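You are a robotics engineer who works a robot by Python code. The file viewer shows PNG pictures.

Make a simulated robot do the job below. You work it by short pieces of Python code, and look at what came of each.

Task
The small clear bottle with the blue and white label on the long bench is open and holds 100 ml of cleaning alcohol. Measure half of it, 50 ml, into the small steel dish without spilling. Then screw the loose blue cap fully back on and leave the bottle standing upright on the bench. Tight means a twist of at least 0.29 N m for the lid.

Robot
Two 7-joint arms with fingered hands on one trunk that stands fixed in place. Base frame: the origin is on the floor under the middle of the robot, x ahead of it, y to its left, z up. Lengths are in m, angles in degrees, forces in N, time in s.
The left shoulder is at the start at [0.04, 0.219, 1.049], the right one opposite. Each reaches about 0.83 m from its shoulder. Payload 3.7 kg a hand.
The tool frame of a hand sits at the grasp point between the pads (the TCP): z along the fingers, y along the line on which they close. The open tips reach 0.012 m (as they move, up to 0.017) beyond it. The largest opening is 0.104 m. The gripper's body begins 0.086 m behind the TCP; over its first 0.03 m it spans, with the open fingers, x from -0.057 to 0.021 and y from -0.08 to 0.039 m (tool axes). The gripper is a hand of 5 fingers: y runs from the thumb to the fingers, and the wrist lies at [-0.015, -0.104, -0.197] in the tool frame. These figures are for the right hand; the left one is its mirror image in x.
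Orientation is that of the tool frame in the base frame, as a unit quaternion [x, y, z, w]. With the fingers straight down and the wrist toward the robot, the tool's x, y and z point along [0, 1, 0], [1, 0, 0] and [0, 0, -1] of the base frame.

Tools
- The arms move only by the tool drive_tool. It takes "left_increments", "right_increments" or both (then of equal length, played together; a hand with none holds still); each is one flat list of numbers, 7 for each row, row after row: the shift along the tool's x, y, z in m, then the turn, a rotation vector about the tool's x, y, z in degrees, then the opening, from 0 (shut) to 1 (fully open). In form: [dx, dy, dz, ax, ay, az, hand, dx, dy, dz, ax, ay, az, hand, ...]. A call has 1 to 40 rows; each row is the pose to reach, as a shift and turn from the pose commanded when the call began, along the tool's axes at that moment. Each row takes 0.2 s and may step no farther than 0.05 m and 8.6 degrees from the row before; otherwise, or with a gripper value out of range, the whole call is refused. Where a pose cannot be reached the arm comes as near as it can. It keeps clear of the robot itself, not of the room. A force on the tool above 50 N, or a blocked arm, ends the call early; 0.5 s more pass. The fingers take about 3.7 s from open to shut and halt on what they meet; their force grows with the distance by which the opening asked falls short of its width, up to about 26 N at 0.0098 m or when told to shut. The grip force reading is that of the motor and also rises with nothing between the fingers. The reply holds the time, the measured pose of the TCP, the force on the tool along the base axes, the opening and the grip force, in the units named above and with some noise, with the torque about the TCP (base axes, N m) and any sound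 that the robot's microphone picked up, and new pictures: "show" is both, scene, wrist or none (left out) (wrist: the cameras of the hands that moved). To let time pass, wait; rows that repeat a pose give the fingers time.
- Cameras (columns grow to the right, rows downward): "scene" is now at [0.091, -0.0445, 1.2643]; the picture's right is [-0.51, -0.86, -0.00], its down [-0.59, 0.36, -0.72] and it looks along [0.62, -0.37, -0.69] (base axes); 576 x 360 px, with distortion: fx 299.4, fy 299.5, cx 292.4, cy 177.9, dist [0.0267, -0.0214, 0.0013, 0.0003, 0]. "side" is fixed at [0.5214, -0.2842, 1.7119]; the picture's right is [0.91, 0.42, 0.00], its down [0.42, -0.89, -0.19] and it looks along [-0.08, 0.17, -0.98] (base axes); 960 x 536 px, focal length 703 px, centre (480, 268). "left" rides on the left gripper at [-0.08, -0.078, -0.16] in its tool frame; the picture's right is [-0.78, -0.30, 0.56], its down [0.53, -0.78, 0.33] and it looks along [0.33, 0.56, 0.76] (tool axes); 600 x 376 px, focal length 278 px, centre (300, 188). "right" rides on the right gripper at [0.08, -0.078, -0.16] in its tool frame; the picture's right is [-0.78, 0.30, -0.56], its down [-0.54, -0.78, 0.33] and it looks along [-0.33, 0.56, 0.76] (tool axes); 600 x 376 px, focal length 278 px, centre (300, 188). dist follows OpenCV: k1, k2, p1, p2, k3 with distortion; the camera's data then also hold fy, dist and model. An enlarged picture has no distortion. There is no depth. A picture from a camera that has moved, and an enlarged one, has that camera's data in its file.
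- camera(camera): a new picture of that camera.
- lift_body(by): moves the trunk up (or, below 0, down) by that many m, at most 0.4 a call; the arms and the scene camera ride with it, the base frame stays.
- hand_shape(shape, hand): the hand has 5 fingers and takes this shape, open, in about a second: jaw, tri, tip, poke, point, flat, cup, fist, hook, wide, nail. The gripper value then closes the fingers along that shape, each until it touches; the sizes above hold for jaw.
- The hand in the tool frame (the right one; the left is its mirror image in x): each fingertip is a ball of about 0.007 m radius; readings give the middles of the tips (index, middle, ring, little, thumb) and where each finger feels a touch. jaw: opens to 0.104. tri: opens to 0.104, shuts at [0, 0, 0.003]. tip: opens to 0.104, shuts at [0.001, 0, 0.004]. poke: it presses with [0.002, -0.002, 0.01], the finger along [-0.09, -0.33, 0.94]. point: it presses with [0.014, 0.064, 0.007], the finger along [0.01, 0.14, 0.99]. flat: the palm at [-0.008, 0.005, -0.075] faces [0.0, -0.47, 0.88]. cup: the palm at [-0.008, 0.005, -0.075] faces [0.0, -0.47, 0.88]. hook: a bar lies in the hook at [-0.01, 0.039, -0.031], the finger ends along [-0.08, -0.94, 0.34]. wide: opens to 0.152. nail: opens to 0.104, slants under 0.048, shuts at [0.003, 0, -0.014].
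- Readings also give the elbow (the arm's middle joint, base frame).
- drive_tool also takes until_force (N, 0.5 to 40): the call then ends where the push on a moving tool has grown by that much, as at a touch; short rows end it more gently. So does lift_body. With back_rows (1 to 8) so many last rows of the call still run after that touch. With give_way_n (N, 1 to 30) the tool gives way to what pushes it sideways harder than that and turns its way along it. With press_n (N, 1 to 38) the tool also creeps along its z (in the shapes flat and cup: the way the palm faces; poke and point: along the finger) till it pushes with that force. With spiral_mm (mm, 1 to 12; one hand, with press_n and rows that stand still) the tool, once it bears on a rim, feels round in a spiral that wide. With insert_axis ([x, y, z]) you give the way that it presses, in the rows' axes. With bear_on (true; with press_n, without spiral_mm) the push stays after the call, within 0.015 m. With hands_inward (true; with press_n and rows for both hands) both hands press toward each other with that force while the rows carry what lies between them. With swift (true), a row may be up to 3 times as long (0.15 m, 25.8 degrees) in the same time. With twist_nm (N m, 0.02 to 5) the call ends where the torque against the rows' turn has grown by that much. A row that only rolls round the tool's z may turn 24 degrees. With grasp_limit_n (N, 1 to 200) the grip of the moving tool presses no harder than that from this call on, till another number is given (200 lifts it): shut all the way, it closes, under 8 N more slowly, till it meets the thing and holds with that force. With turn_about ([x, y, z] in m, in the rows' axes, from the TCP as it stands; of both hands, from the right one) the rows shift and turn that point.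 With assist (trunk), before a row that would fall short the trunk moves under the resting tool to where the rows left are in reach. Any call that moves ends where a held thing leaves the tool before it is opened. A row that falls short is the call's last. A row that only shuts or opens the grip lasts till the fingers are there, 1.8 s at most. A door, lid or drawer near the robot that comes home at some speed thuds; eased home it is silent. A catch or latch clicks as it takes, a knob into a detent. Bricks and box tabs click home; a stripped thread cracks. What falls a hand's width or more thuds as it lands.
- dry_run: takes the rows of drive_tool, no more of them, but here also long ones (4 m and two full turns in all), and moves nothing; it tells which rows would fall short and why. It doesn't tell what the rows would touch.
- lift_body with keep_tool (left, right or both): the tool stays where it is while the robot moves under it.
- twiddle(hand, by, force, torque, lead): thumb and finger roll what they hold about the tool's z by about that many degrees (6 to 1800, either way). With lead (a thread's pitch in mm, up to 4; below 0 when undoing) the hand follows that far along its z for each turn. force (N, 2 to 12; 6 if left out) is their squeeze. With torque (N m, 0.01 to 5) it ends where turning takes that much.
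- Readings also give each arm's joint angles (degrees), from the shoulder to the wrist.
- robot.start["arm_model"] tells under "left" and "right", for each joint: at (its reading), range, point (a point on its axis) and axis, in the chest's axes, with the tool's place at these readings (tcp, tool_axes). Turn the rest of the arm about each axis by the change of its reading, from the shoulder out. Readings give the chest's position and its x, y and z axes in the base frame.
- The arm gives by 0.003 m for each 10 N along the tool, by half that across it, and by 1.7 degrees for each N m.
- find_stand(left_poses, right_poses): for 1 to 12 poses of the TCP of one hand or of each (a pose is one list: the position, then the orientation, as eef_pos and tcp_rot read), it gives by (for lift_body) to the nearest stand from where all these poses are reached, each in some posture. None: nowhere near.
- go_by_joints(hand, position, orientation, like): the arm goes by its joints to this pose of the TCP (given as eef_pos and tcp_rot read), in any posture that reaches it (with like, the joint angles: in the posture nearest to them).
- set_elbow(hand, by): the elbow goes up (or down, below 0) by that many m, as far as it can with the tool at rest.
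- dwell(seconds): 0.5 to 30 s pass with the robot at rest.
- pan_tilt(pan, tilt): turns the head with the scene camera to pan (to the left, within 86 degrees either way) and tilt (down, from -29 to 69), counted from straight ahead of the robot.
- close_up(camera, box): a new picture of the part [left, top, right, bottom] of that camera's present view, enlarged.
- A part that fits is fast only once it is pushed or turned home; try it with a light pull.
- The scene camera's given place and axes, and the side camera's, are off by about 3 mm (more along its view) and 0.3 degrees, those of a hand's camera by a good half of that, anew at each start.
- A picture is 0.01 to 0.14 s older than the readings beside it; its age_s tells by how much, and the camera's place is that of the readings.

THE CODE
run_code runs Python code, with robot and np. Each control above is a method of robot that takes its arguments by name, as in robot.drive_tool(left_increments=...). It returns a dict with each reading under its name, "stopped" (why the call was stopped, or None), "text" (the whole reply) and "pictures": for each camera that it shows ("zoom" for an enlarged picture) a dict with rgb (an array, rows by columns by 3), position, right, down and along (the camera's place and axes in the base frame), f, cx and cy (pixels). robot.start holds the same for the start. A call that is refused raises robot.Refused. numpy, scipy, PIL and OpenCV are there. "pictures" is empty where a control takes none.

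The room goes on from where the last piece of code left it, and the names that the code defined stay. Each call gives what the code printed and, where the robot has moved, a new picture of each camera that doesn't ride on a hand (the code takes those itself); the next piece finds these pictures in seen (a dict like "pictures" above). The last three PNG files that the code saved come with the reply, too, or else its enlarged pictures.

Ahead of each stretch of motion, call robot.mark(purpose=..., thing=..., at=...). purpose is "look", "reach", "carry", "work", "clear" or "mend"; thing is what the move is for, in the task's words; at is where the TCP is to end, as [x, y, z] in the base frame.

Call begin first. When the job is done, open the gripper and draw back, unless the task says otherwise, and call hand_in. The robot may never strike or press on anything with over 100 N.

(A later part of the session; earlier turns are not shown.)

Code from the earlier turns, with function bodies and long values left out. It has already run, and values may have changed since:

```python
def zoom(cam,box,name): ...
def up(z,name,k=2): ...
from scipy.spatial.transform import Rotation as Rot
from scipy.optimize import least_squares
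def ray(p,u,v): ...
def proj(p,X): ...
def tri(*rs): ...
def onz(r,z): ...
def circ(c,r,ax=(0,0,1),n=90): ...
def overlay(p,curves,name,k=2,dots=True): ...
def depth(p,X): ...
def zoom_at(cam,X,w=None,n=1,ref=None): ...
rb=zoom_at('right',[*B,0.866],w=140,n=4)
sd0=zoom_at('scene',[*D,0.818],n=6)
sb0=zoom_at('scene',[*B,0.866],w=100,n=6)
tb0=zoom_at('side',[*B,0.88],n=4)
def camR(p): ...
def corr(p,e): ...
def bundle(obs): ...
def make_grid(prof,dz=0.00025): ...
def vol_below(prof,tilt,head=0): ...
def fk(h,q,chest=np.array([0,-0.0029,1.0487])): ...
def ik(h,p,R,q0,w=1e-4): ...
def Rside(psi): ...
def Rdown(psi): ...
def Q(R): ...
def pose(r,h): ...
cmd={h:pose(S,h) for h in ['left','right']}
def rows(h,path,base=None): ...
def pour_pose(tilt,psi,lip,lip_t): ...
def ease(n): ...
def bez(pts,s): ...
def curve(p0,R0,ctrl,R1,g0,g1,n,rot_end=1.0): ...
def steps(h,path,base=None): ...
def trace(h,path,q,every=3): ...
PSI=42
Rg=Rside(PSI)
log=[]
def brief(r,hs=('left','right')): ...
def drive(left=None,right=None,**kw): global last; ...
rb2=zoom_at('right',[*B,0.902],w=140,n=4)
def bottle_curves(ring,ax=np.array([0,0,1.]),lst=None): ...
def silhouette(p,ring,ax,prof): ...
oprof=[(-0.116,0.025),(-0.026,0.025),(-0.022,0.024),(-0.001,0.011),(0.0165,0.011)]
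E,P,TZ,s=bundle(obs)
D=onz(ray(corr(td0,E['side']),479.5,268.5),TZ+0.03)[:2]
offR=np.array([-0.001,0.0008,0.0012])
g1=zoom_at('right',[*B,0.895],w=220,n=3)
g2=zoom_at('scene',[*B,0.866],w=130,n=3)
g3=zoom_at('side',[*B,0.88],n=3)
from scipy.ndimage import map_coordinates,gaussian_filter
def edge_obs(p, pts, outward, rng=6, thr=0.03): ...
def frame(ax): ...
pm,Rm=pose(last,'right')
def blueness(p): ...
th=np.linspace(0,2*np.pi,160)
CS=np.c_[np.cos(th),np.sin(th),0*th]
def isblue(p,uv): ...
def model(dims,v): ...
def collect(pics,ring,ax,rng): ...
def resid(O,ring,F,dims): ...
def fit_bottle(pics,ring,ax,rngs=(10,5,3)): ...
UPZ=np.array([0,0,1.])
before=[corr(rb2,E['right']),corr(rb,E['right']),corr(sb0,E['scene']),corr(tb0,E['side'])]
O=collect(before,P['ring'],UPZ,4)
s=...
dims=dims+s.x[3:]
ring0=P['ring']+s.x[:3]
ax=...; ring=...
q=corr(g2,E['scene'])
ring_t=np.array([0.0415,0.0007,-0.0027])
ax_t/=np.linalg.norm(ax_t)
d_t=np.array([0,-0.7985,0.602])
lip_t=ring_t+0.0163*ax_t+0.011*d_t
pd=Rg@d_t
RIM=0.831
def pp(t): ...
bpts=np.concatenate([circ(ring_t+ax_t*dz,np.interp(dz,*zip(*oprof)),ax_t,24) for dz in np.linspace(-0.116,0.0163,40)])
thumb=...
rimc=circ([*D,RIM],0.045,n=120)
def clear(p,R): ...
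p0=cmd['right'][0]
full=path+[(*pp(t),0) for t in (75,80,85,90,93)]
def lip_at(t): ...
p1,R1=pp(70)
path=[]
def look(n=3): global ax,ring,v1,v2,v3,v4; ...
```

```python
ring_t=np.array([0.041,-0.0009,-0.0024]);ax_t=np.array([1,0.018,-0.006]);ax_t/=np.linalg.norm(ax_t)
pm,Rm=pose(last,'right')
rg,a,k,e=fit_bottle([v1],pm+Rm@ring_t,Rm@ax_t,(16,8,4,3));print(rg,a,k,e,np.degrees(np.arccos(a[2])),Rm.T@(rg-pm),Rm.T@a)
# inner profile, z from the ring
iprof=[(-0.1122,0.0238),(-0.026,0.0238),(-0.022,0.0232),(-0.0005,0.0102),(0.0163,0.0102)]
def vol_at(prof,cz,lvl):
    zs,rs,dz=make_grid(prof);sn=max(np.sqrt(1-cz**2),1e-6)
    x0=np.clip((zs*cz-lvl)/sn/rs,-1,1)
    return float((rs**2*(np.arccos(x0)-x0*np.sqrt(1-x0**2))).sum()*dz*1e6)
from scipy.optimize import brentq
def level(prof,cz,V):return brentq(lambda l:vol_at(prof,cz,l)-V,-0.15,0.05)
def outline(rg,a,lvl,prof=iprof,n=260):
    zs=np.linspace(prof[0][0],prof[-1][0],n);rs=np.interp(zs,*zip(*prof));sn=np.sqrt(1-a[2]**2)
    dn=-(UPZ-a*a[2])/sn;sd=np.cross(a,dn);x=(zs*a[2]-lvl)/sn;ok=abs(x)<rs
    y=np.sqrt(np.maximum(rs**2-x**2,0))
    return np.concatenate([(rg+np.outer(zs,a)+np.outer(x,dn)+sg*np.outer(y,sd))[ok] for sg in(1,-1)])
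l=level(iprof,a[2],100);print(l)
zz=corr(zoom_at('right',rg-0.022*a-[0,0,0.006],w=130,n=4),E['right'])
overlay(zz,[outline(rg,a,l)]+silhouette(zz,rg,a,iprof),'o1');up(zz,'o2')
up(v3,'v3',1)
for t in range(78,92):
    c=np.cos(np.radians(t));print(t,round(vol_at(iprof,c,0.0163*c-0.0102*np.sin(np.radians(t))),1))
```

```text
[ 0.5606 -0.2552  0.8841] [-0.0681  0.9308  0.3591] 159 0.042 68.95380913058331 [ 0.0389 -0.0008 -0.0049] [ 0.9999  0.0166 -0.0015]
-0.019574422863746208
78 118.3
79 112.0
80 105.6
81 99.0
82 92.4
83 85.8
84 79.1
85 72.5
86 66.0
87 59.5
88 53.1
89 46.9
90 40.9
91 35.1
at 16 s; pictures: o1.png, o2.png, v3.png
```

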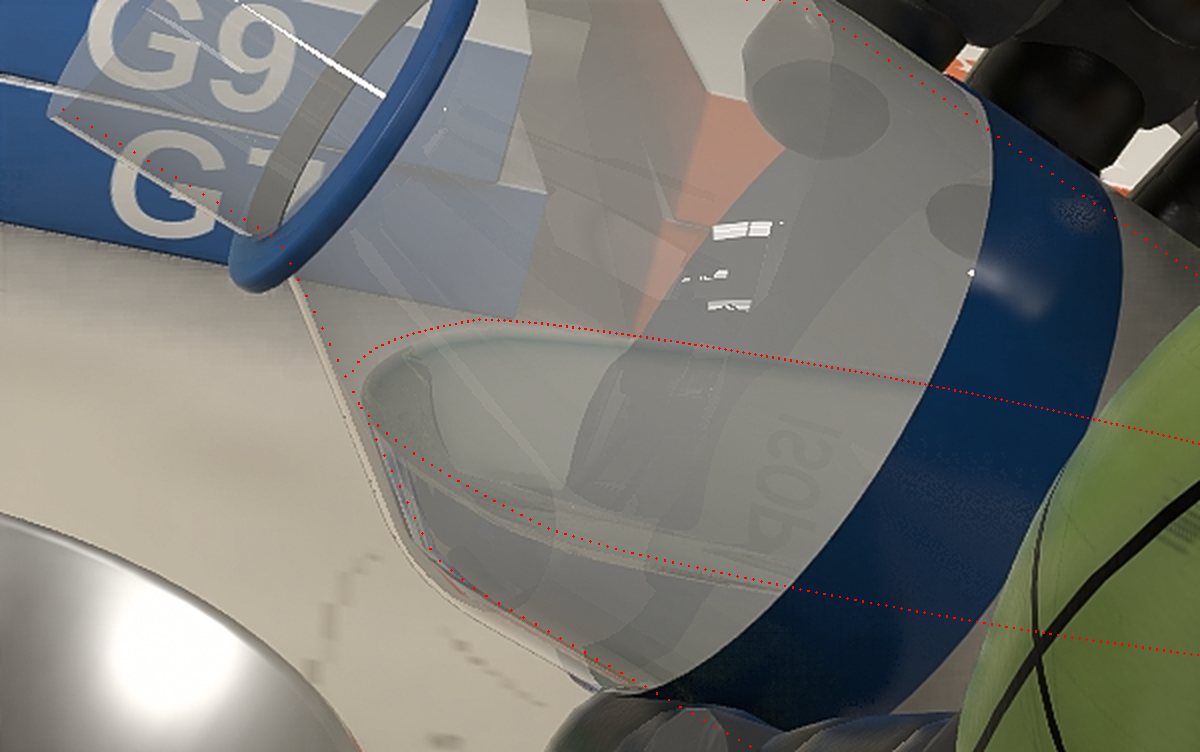

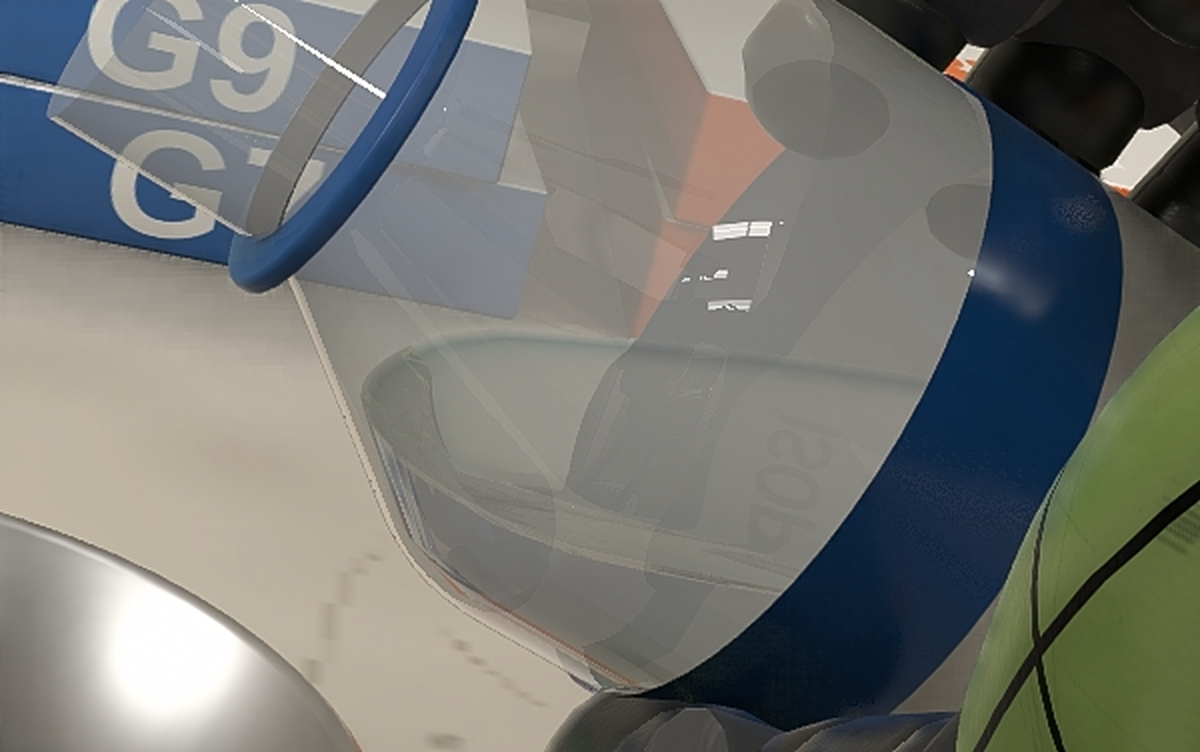

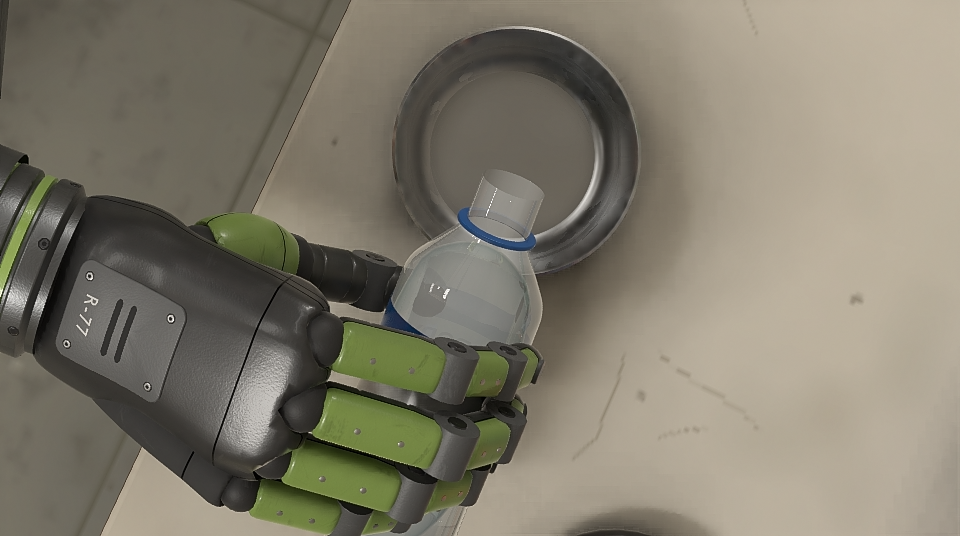

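```python
def lip_at(t):
    z=np.interp(t,[50,60,70,80,86,92],[0.912,0.896,0.880,0.866,0.859,0.855])
    return np.array([*D,z])-np.interp(t,[70,80],[0.011,0.008])*pd
e70=dict(v1=v1,v2=v2,v3=v3,v4=v4,zz=zz)
ts=[70.4,71.4,73,74.8,76.5,78,79.3,80.4,81.3,82,82.6,83.2,83.7,84.2,84.7,85.1,85.5,85.8,86]+[86]*5
robot.mark(purpose='work',thing='pour cleaning alcohol into the small steel dish',at=pp(86)[0].tolist())
r=drive(right=[(*pp(t),0) for t in ts])
print(r.get('right_mean force'),r['text'][:200])
look()
up(v1,'v1');up(v2,'v2');up(v4,'v4')
```

```text
t 20.9 stopped None
right [ 0.566  -0.2888  0.8649] err mm [-2.   0.3  2.6] deg [-0.04  0.01 -0.2 ] F [0.5, 1.8, -1.4] T [0.01, -0.02, -0.02] w 0.0397 gf 14.7 q [82.1, 70.5, -111.3, 116.1, 141.3, 49.7, -53.3]
[0.08, 0.14, -1.02] time: 20.9
left_eef_pos: [0.4266, 0.0004, 1.1261]
left_tcp_rot: [0.707, 0.707, 0.0, -0.001]
left_wrist_force: [0.6, -0.3, 0.4]
left_mean force: [0.16, 0.07, 0.21]
left_wrist_torque: [0.01, 0.02, -0.03
[ 0.562  -0.2499  0.8701] [-0.0449  0.9924  0.1148] 159 0.026 tilt 83.41 tool [ 0.0394  0.0015 -0.0021] [0.9982 0.0596 0.0026]
[ 0.5637 -0.2478  0.8683] [-0.0388  0.9965  0.0735] 353 0.464 tilt 85.79 tool [0.0412 0.0011 0.0006] [0.999  0.0303 0.0327]
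[ 0.5637 -0.2476  0.8679] [-0.0514  0.9945  0.0907] 523 0.462 tilt 84.79 tool [0.0414 0.0008 0.0008] [0.9993 0.0364 0.0122]
at 21 s; pictures: scene, side, v1.png, v2.png, v4.png
```

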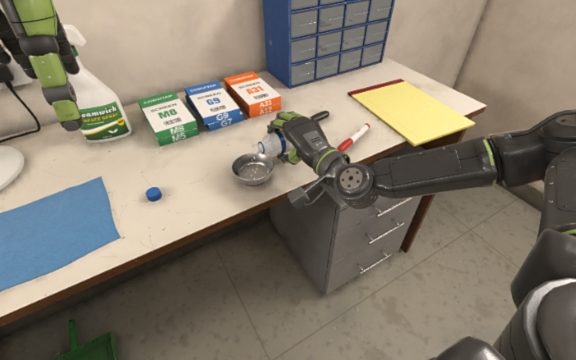

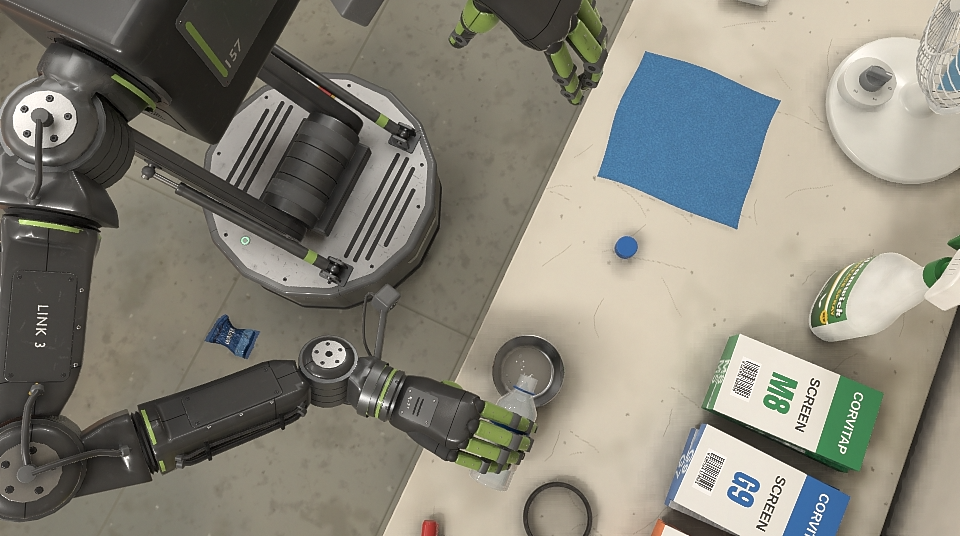

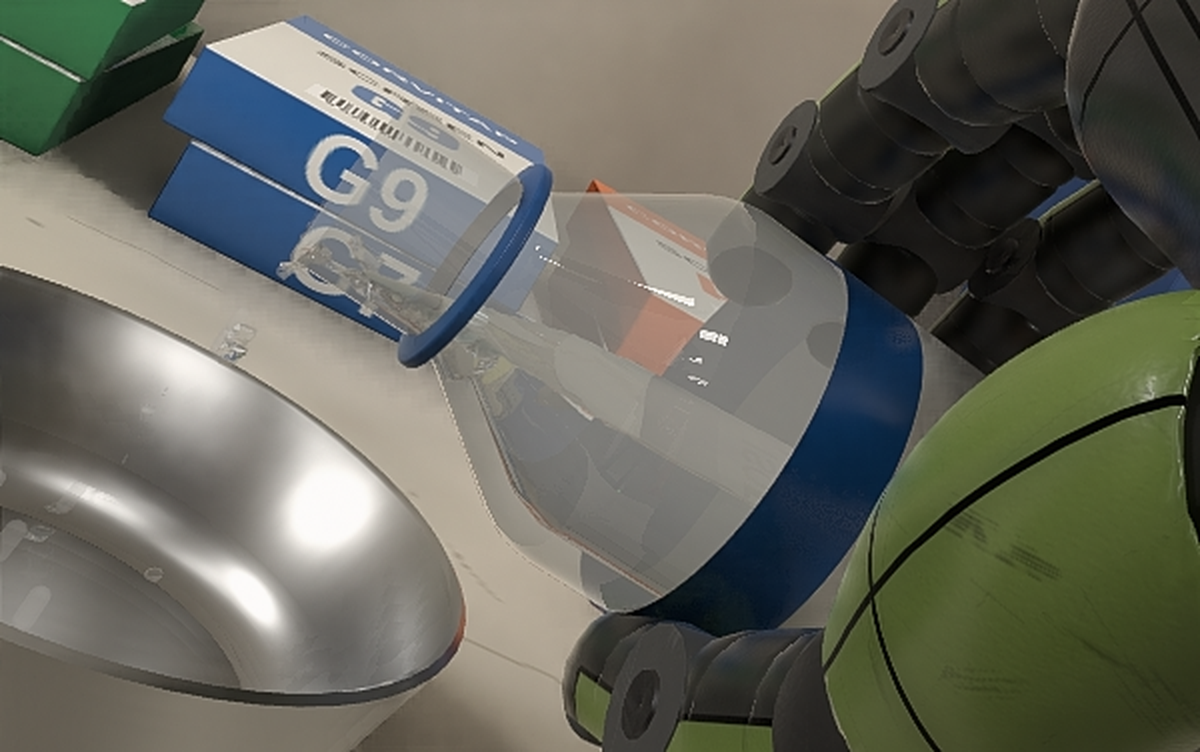

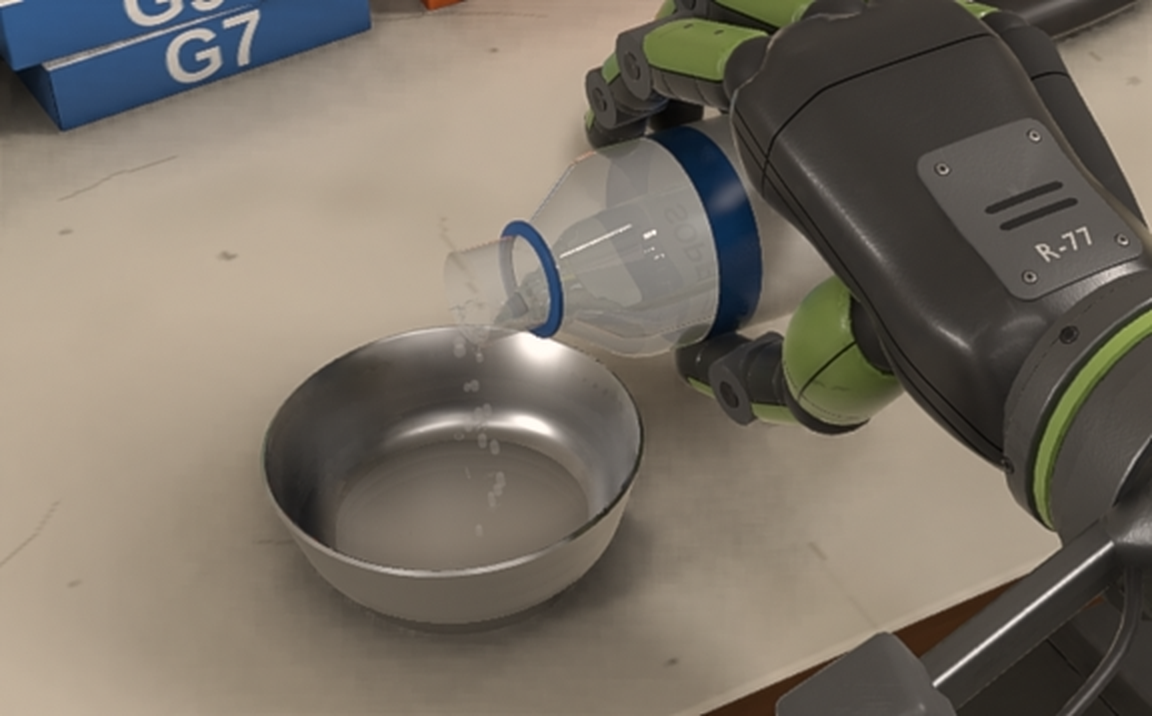

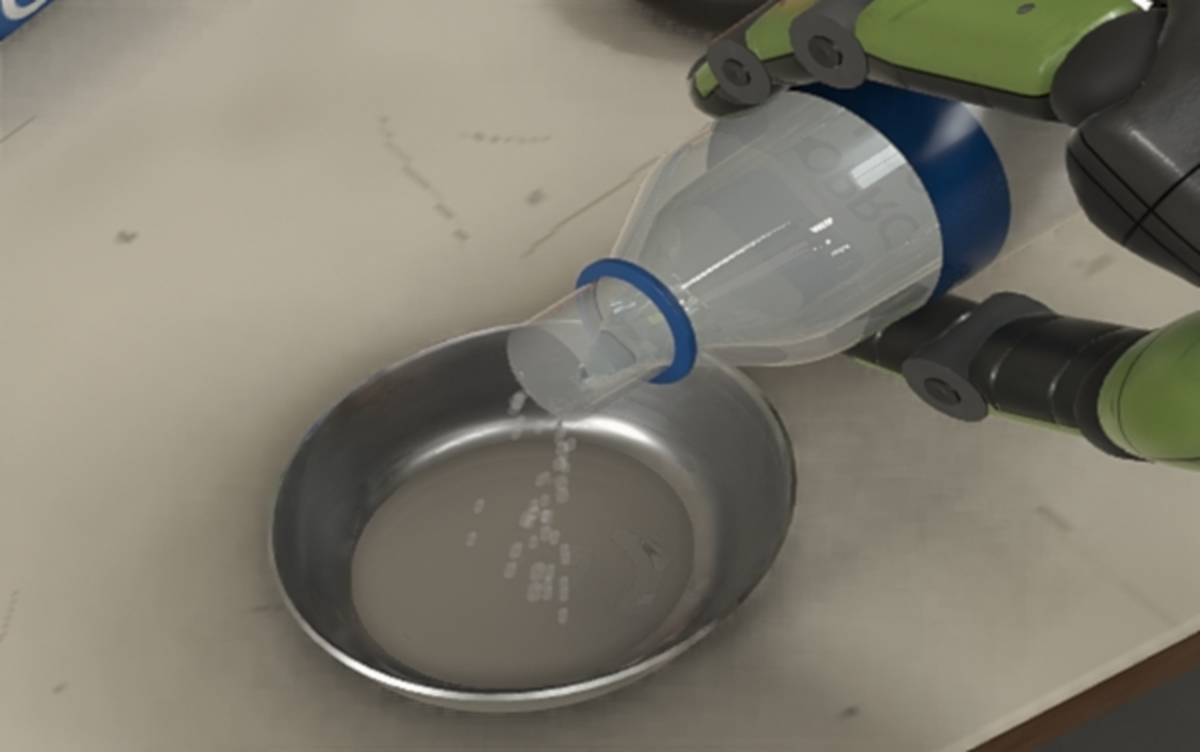

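```python
for r_ in log[-3:]:print(r_['time'],r_['right_fingertips'],r_['right_touch'],sep='\n')
c=robot.camera(camera='right');print(c['text'],c.keys())
look(2)
up(v1,'v1');up(v3,'v3',1);up(v4,'v4')
```

```text
10.2
[[0.0052, 0.028, 0.0043], [-0.011, 0.0287, 0.0042], [-0.0281, 0.0285, -0.0002], [-0.041, 0.0256, -0.0114], [0.0013, -0.0297, 0.0033]]
[[0.0064, 0.0232, 0.0037], [-0.0108, 0.0229, 0.0042], [-0.027, 0.022, -0.0005], [-0.0424, 0.0217, -0.0106], [0.0015, -0.0257, 0.0036]]
16.0
[[0.0056, 0.0275, 0.0031], [-0.0109, 0.0272, 0.0046], [-0.0284, 0.0271, 0.0], [-0.0425, 0.0251, -0.0126], [-0.0003, -0.0301, 0.0031]]
[[0.0061, 0.0226, 0.0032], [-0.0109, 0.0225, 0.004], [-0.0282, 0.022, -0.0006], [-0.043, 0.0207, -0.01], [0.0, -0.0254, 0.0023]]
20.9
[[0.0048, 0.0273, 0.0035], [-0.0122, 0.026, 0.0045], [-0.0284, 0.0271, 0.0], [-0.0425, 0.0251, -0.0126], [0.0006, -0.0287, 0.0028]]
[[0.0059, 0.0232, 0.0041], [-0.011, 0.0219, 0.0039], [-0.0279, 0.0209, -0.0003], [-0.0416, 0.0198, -0.0096], [0.0004, -0.0245, 0.0047]]
taken dict_keys(['stopped', 'text', 'taken', 'pictures'])
[ 0.562  -0.2498  0.8701] [-0.0462  0.9923  0.1145] 161 0.025 tilt 83.42 tool [ 0.0395  0.0015 -0.0021] [0.9983 0.0586 0.0017]
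[ 0.5637 -0.2477  0.8683] [-0.0417  0.9963  0.0749] 355 0.464 tilt 85.7 tool [0.0413 0.0011 0.0006] [0.9991 0.0298 0.0296]
[ 0.5637 -0.2475  0.8679] [-0.0536  0.9944  0.0909] 527 0.445 tilt 84.78 tool [0.0415 0.0008 0.0008] [0.9993 0.0353 0.0103]
at 25 s; pictures: v1.png, v3.png, v4.png
```

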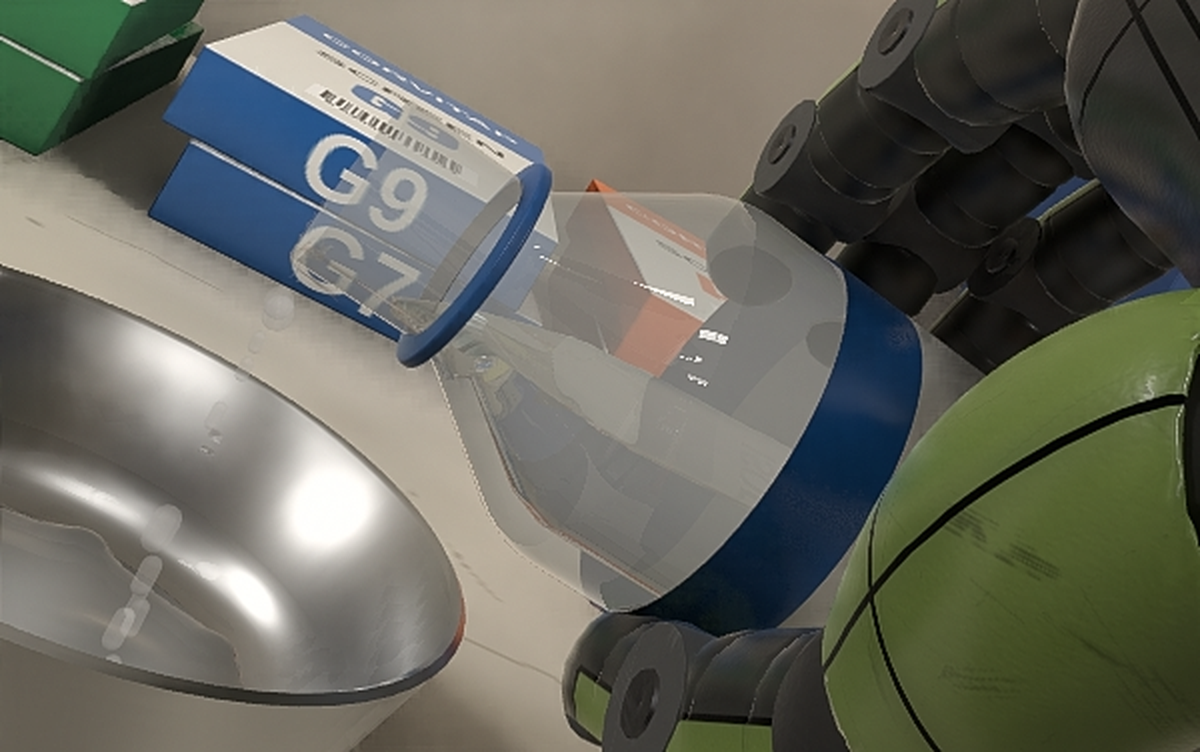

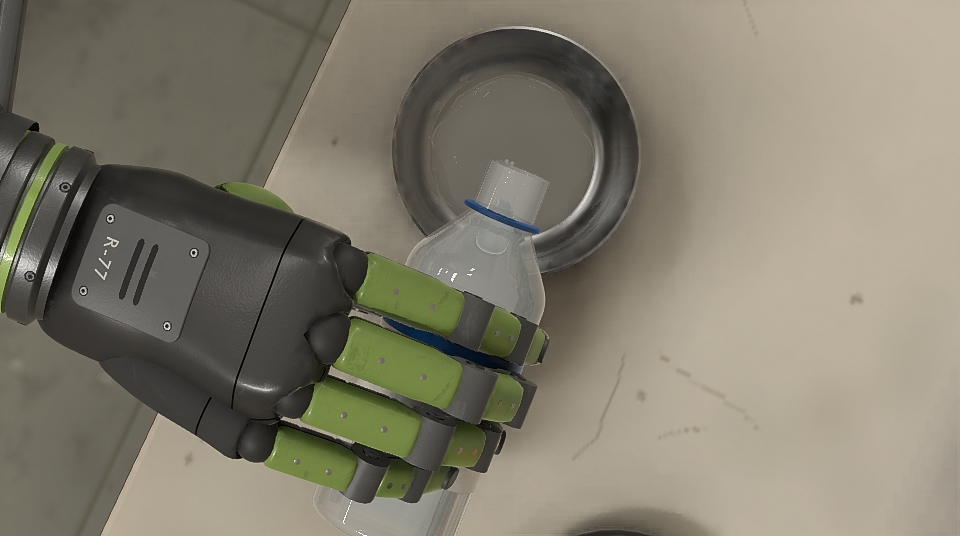

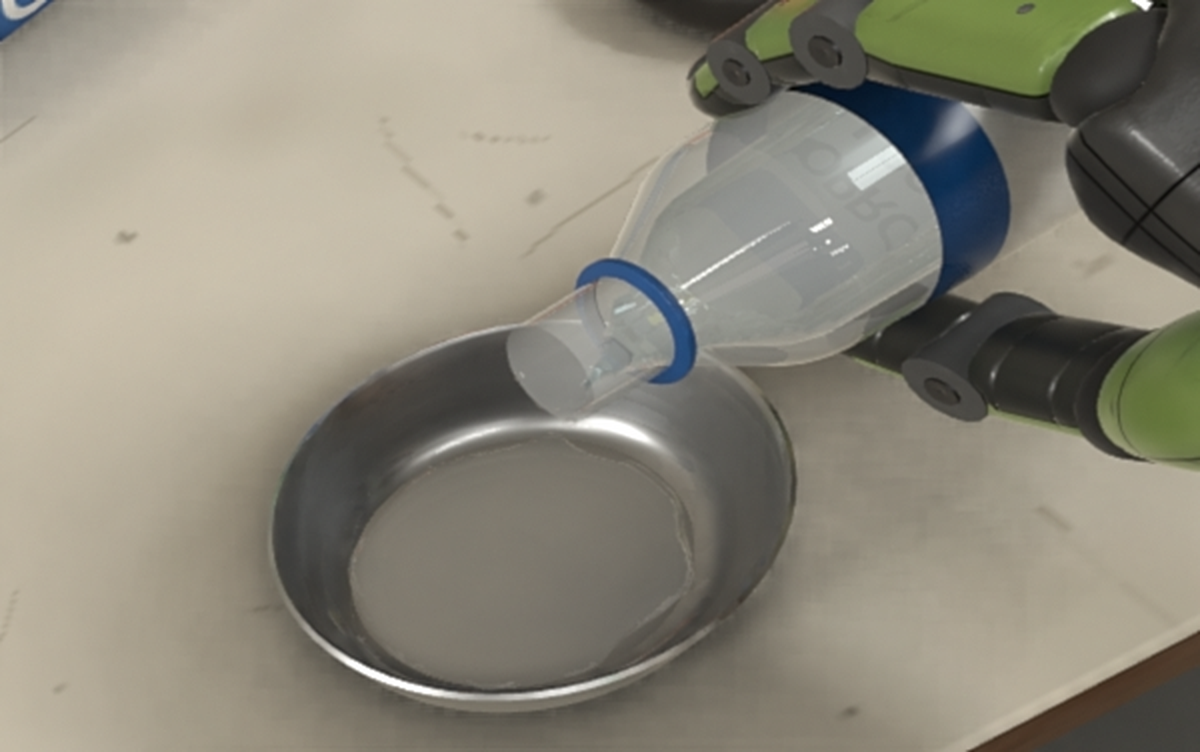

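```python
r=robot.dwell(seconds=6);last=r;log.append(r);print(r['text'])
look(1)
up(v1,'v1');up(v2,'v2');up(v4,'v4')
```

```text
time: 34.5
left_eef_pos: [0.4266, 0.0005, 1.1261]
left_tcp_rot: [0.707, 0.707, 0.0, -0.001]
left_wrist_force: [0.2, 0.0, 0.4]
left_mean force: [0.03, -0.07, -0.01]
left_wrist_torque: [-0.01, -0.04, -0.02]
left_grip_width: 0.1035
left_gripper_force: 0.0
left_shape: jaw
left_fingertips: [[-0.0057, 0.0576, 0.003], [0.0106, 0.0592, 0.0048], [0.0287, 0.0603, -0.0008], [0.0431, 0.0576, -0.0188], [0.0001, -0.0587, 0.0017]]
left_joint angles: [130.9, 17.7, -85.3, 94.7, 94.2, -95.6, 77.4]
left_elbow: [0.2705, 0.2991, 1.2519]
right_eef_pos: [0.566, -0.2888, 0.8649]
right_tcp_rot: [0.617, 0.648, 0.349, 0.279]
right_wrist_force: [-0.5, 0.5, -0.4]
right_mean force: [0.07, -0.07, -0.79]
right_wrist_torque: [0.04, -0.03, 0.0]
right_grip_width: 0.0397
right_gripper_force: 14.8
right_shape: jaw
right_fingertips: [[0.0048, 0.0273, 0.0035], [-0.0122, 0.026, 0.0045], [-0.0284, 0.0271, 0.0], [-0.0425, 0.0251, -0.0126], [0.0006, -0.0287, 0.0028]]
right_touch: [[0.0061, 0.0227, 0.0039], [-0.0111, 0.0221, 0.0041], [-0.0285, 0.0209, -0.0007], [-0.0425, 0.02, -0.0099], [0.0007, -0.0251, 0.0034]]
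right_joint angles: [82.1, 70.5, -111.3, 116.1, 141.3, 49.7, -53.3]
right_elbow: [0.1614, -0.512, 1.0241]
trunk travel left (down, up): [-0.286, 0.185]
chest position: [0.0022, -0.0019, 1.0482]
chest axes: [[1.0, 0.0, -0.0013], [0.0, 1.0, 0.0016], [0.0013, -0.0016, 1.0]]
head pan, tilt: [-30.9, 43.6]
[ 0.5619 -0.2498  0.8701] [-0.047   0.9923  0.1142] 156 0.016 tilt 83.44 tool [ 0.0395  0.0015 -0.0021] [0.9983 0.0578 0.0013]
[ 0.5637 -0.2477  0.8683] [-0.0392  0.9965  0.0744] 354 0.467 tilt 85.73 tool [0.0413 0.0011 0.0006] [0.999  0.0308 0.0319]
[ 0.5637 -0.2475  0.8679] [-0.0525  0.9947  0.0886] 525 0.462 tilt 84.92 tool [0.0414 0.0008 0.0008] [0.9993 0.0341 0.0126]
at 35 s; pictures: scene, side, v1.png, v2.png, v4.png
```

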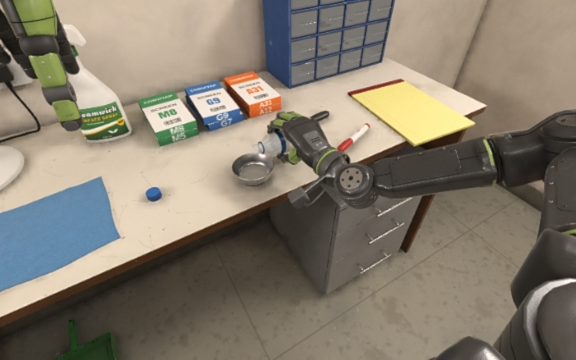

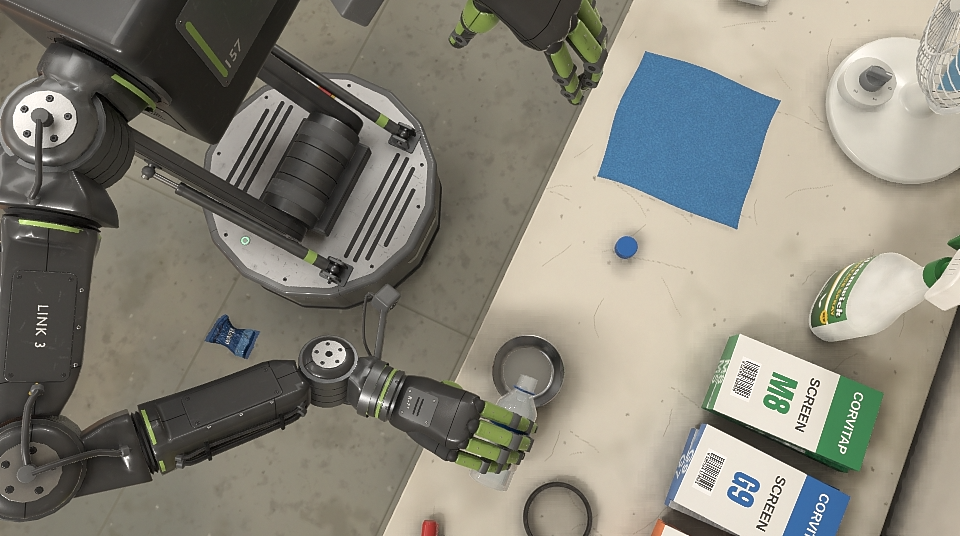

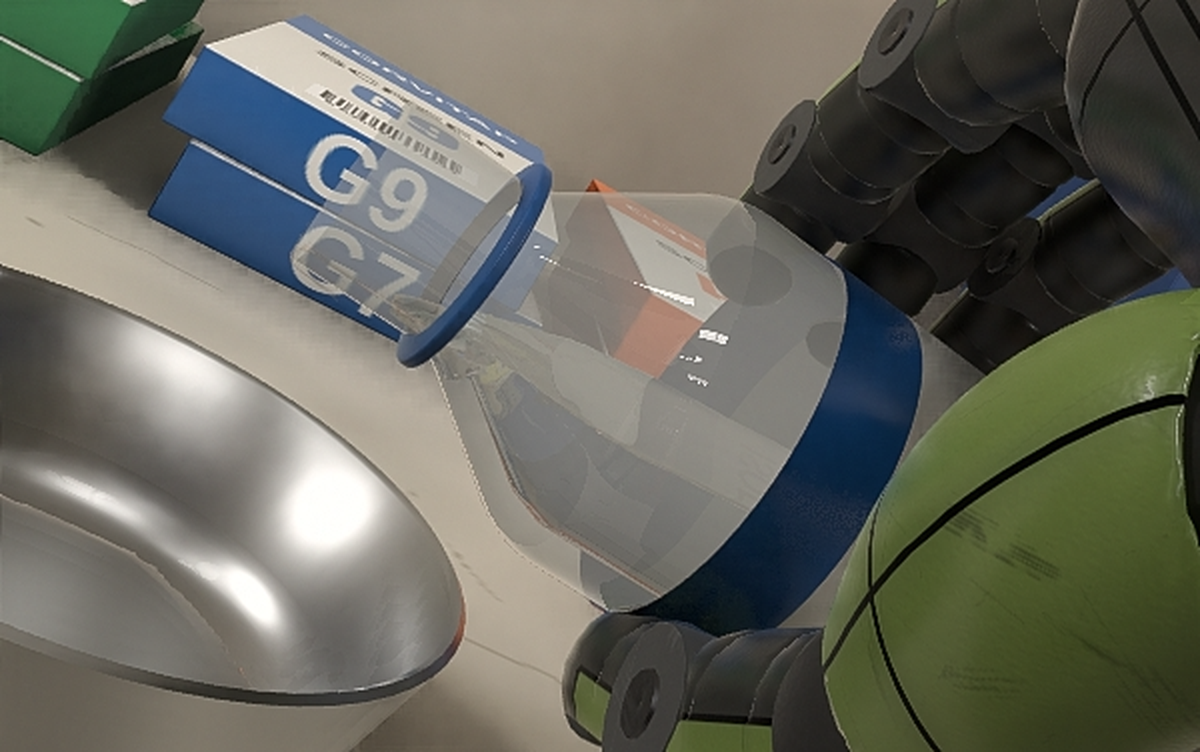

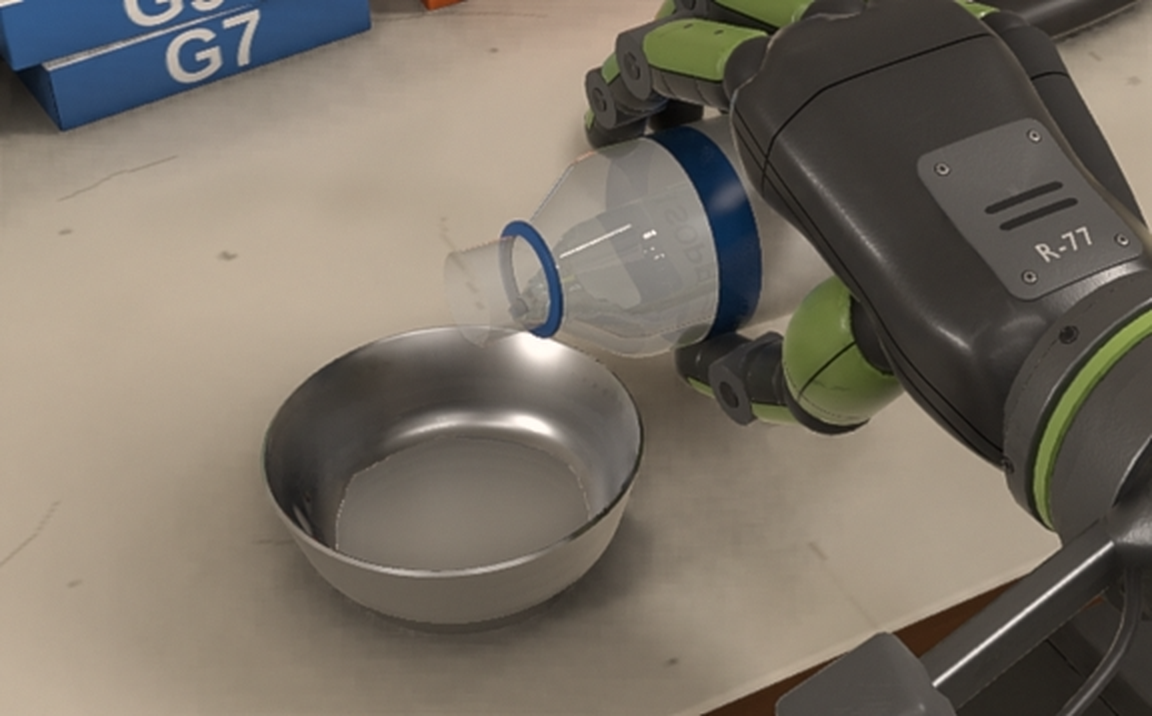

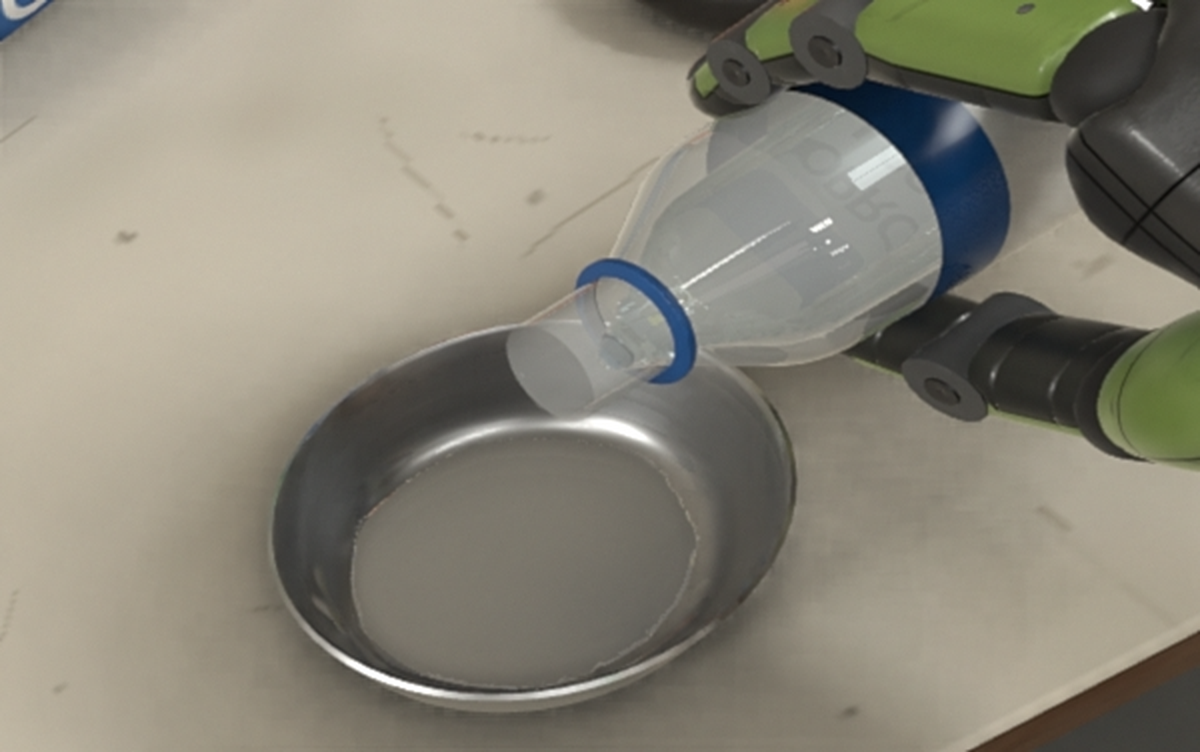

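```python
e86=dict(v1=v1,v2=v2,v3=v3,v4=v4)
pm,Rm=pose(last,'right')
rg,a,k,e=fit_bottle([v1],pm+Rm@ring_t,Rm@ax_t,(16,8,4,3));print(rg,a,np.degrees(np.arccos(a[2])))
zz=corr(zoom_at('right',rg-0.018*a-[0,0,0.006],w=130,n=3),E['right'])
overlay(zz,[outline(rg,a,level(iprof,a[2],96))]+silhouette(zz,rg,a,oprof),'o1')
e86.update(zz=zz,rg=rg,a=a)
def dish_pics(n=3):
    return [corr(zoom_at(c,[*D,0.818],n=n),E[c]) for c in ('scene','left','side')]
dp=dish_pics();e86['dp']=dp
cs=[circ([*D,RIM],0.045),circ([*D,0.8045],0.0305)]
overlay(dp[0],cs,'o2');overlay(corr(sd0,E['scene']),cs,'o3')
```

```text
[ 0.5619 -0.2498  0.8701] [-0.0477  0.9923  0.1144] 83.43347928954648
at 35 s; pictures: o1.png, o2.png, o3.png
```

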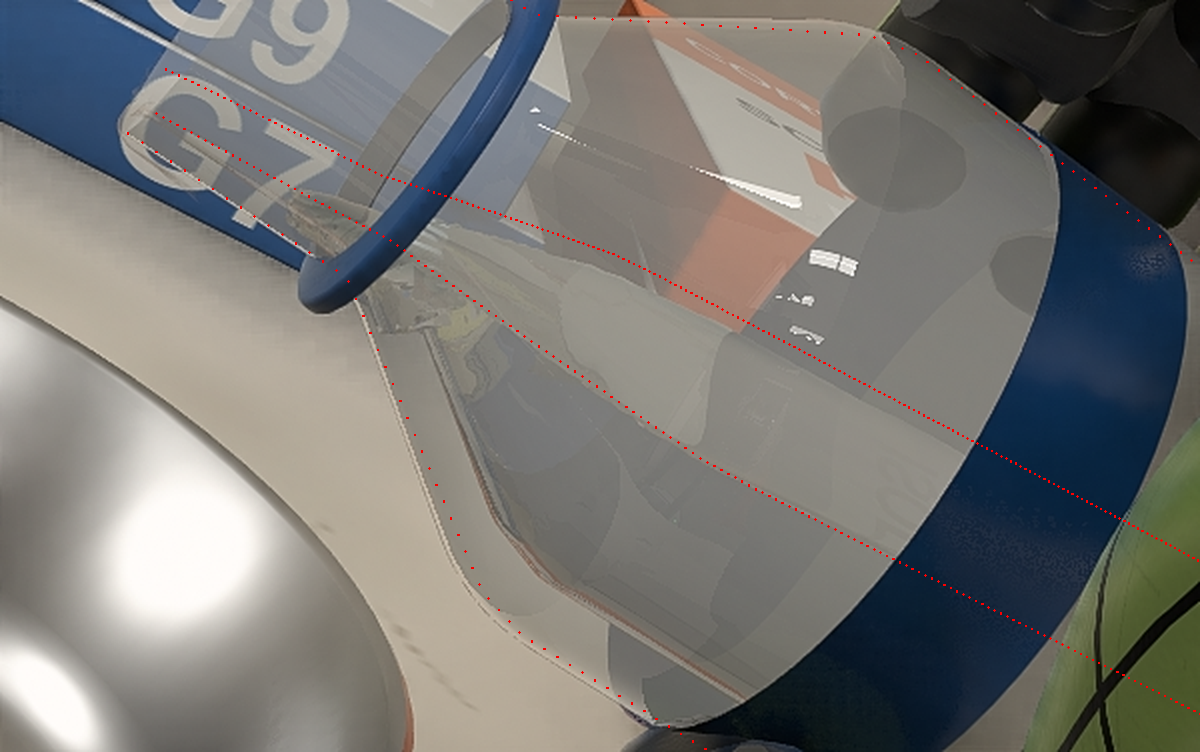

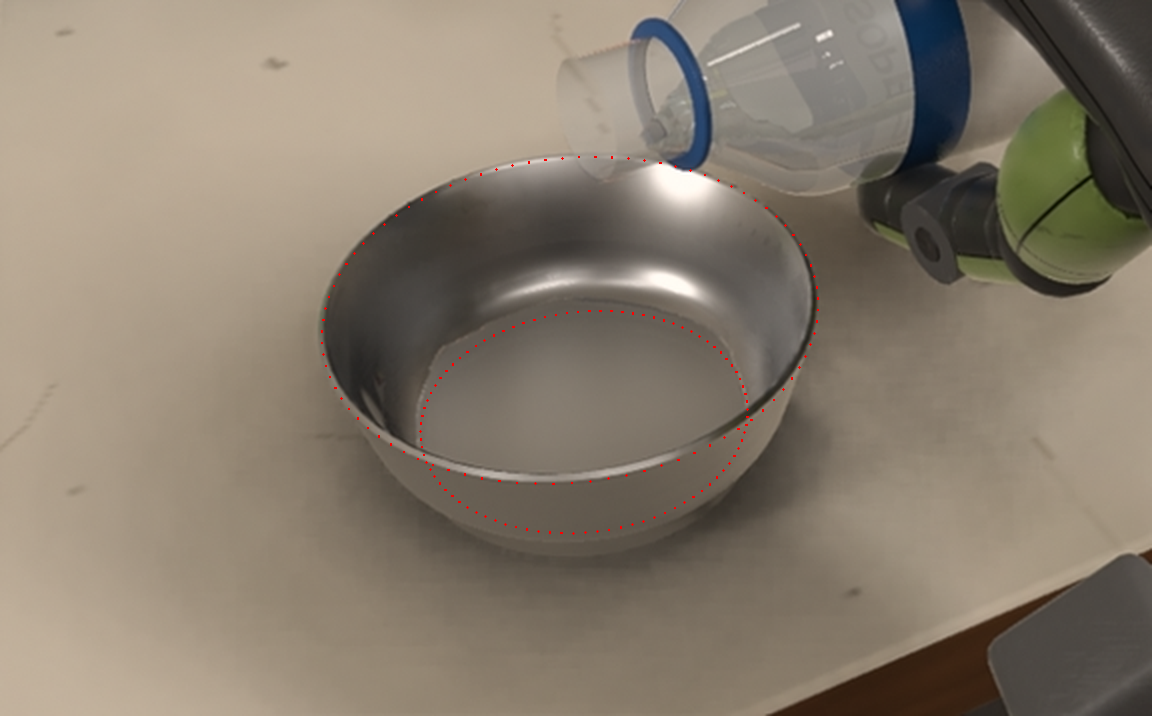

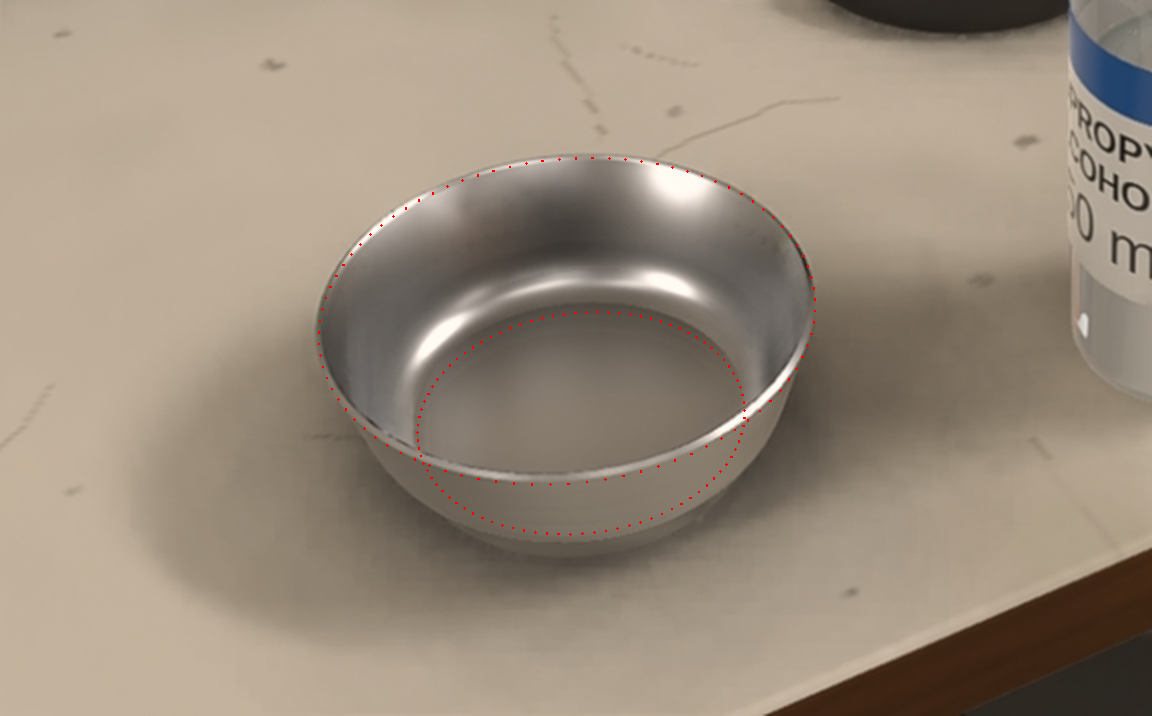

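```python
ring_t=np.array([0.0408,0.0011,-0.0002]);ax_t=np.array([1,0.05,0.005]);ax_t/=np.linalg.norm(ax_t)
ts=list(86+4.5*ease(10))+[90.5]*22
robot.mark(purpose='work',thing='pour cleaning alcohol into the small steel dish',at=pp(90.5)[0].tolist())
r=drive(right=[(*pp(t),0) for t in ts])
print(r.get('right_mean force'))
look(1)
up(v1,'v1');up(v2,'v2');up(v4,'v4')
```

```text
t 41.0 stopped None
right [ 0.5673 -0.2873  0.8653] err mm [-0.6  1.3  1.5] deg [-0.04  0.06 -0.27] F [0.6, 0.0, 0.0] T [0.06, 0.0, 0.0] w 0.0397 gf 14.7 q [83.0, 70.3, -111.8, 116.6, 142.2, 50.0, -58.5]
[0.1, -0.05, -0.85]
[ 0.5477 -0.2424  0.8714] [-0.1608  0.9853  0.0583] 89 0.274 tilt 86.66 tool [ 0.0463 -0.0044 -0.0166] [ 0.9946  0.0061 -0.1041]
[ 0.5635 -0.2464  0.8678] [-0.0546  0.998   0.0314] 325 0.238 tilt 88.2 tool [ 0.0411  0.002  -0.0021] [ 0.9988  0.0491 -0.0026]
[ 0.5638 -0.2463  0.8672] [-0.0556  0.998   0.0311] 482 0.286 tilt 88.22 tool [ 0.0411  0.0018 -0.0015] [ 0.9988  0.0483 -0.0032]
at 41 s; pictures: scene, side, v1.png, v2.png, v4.png
```

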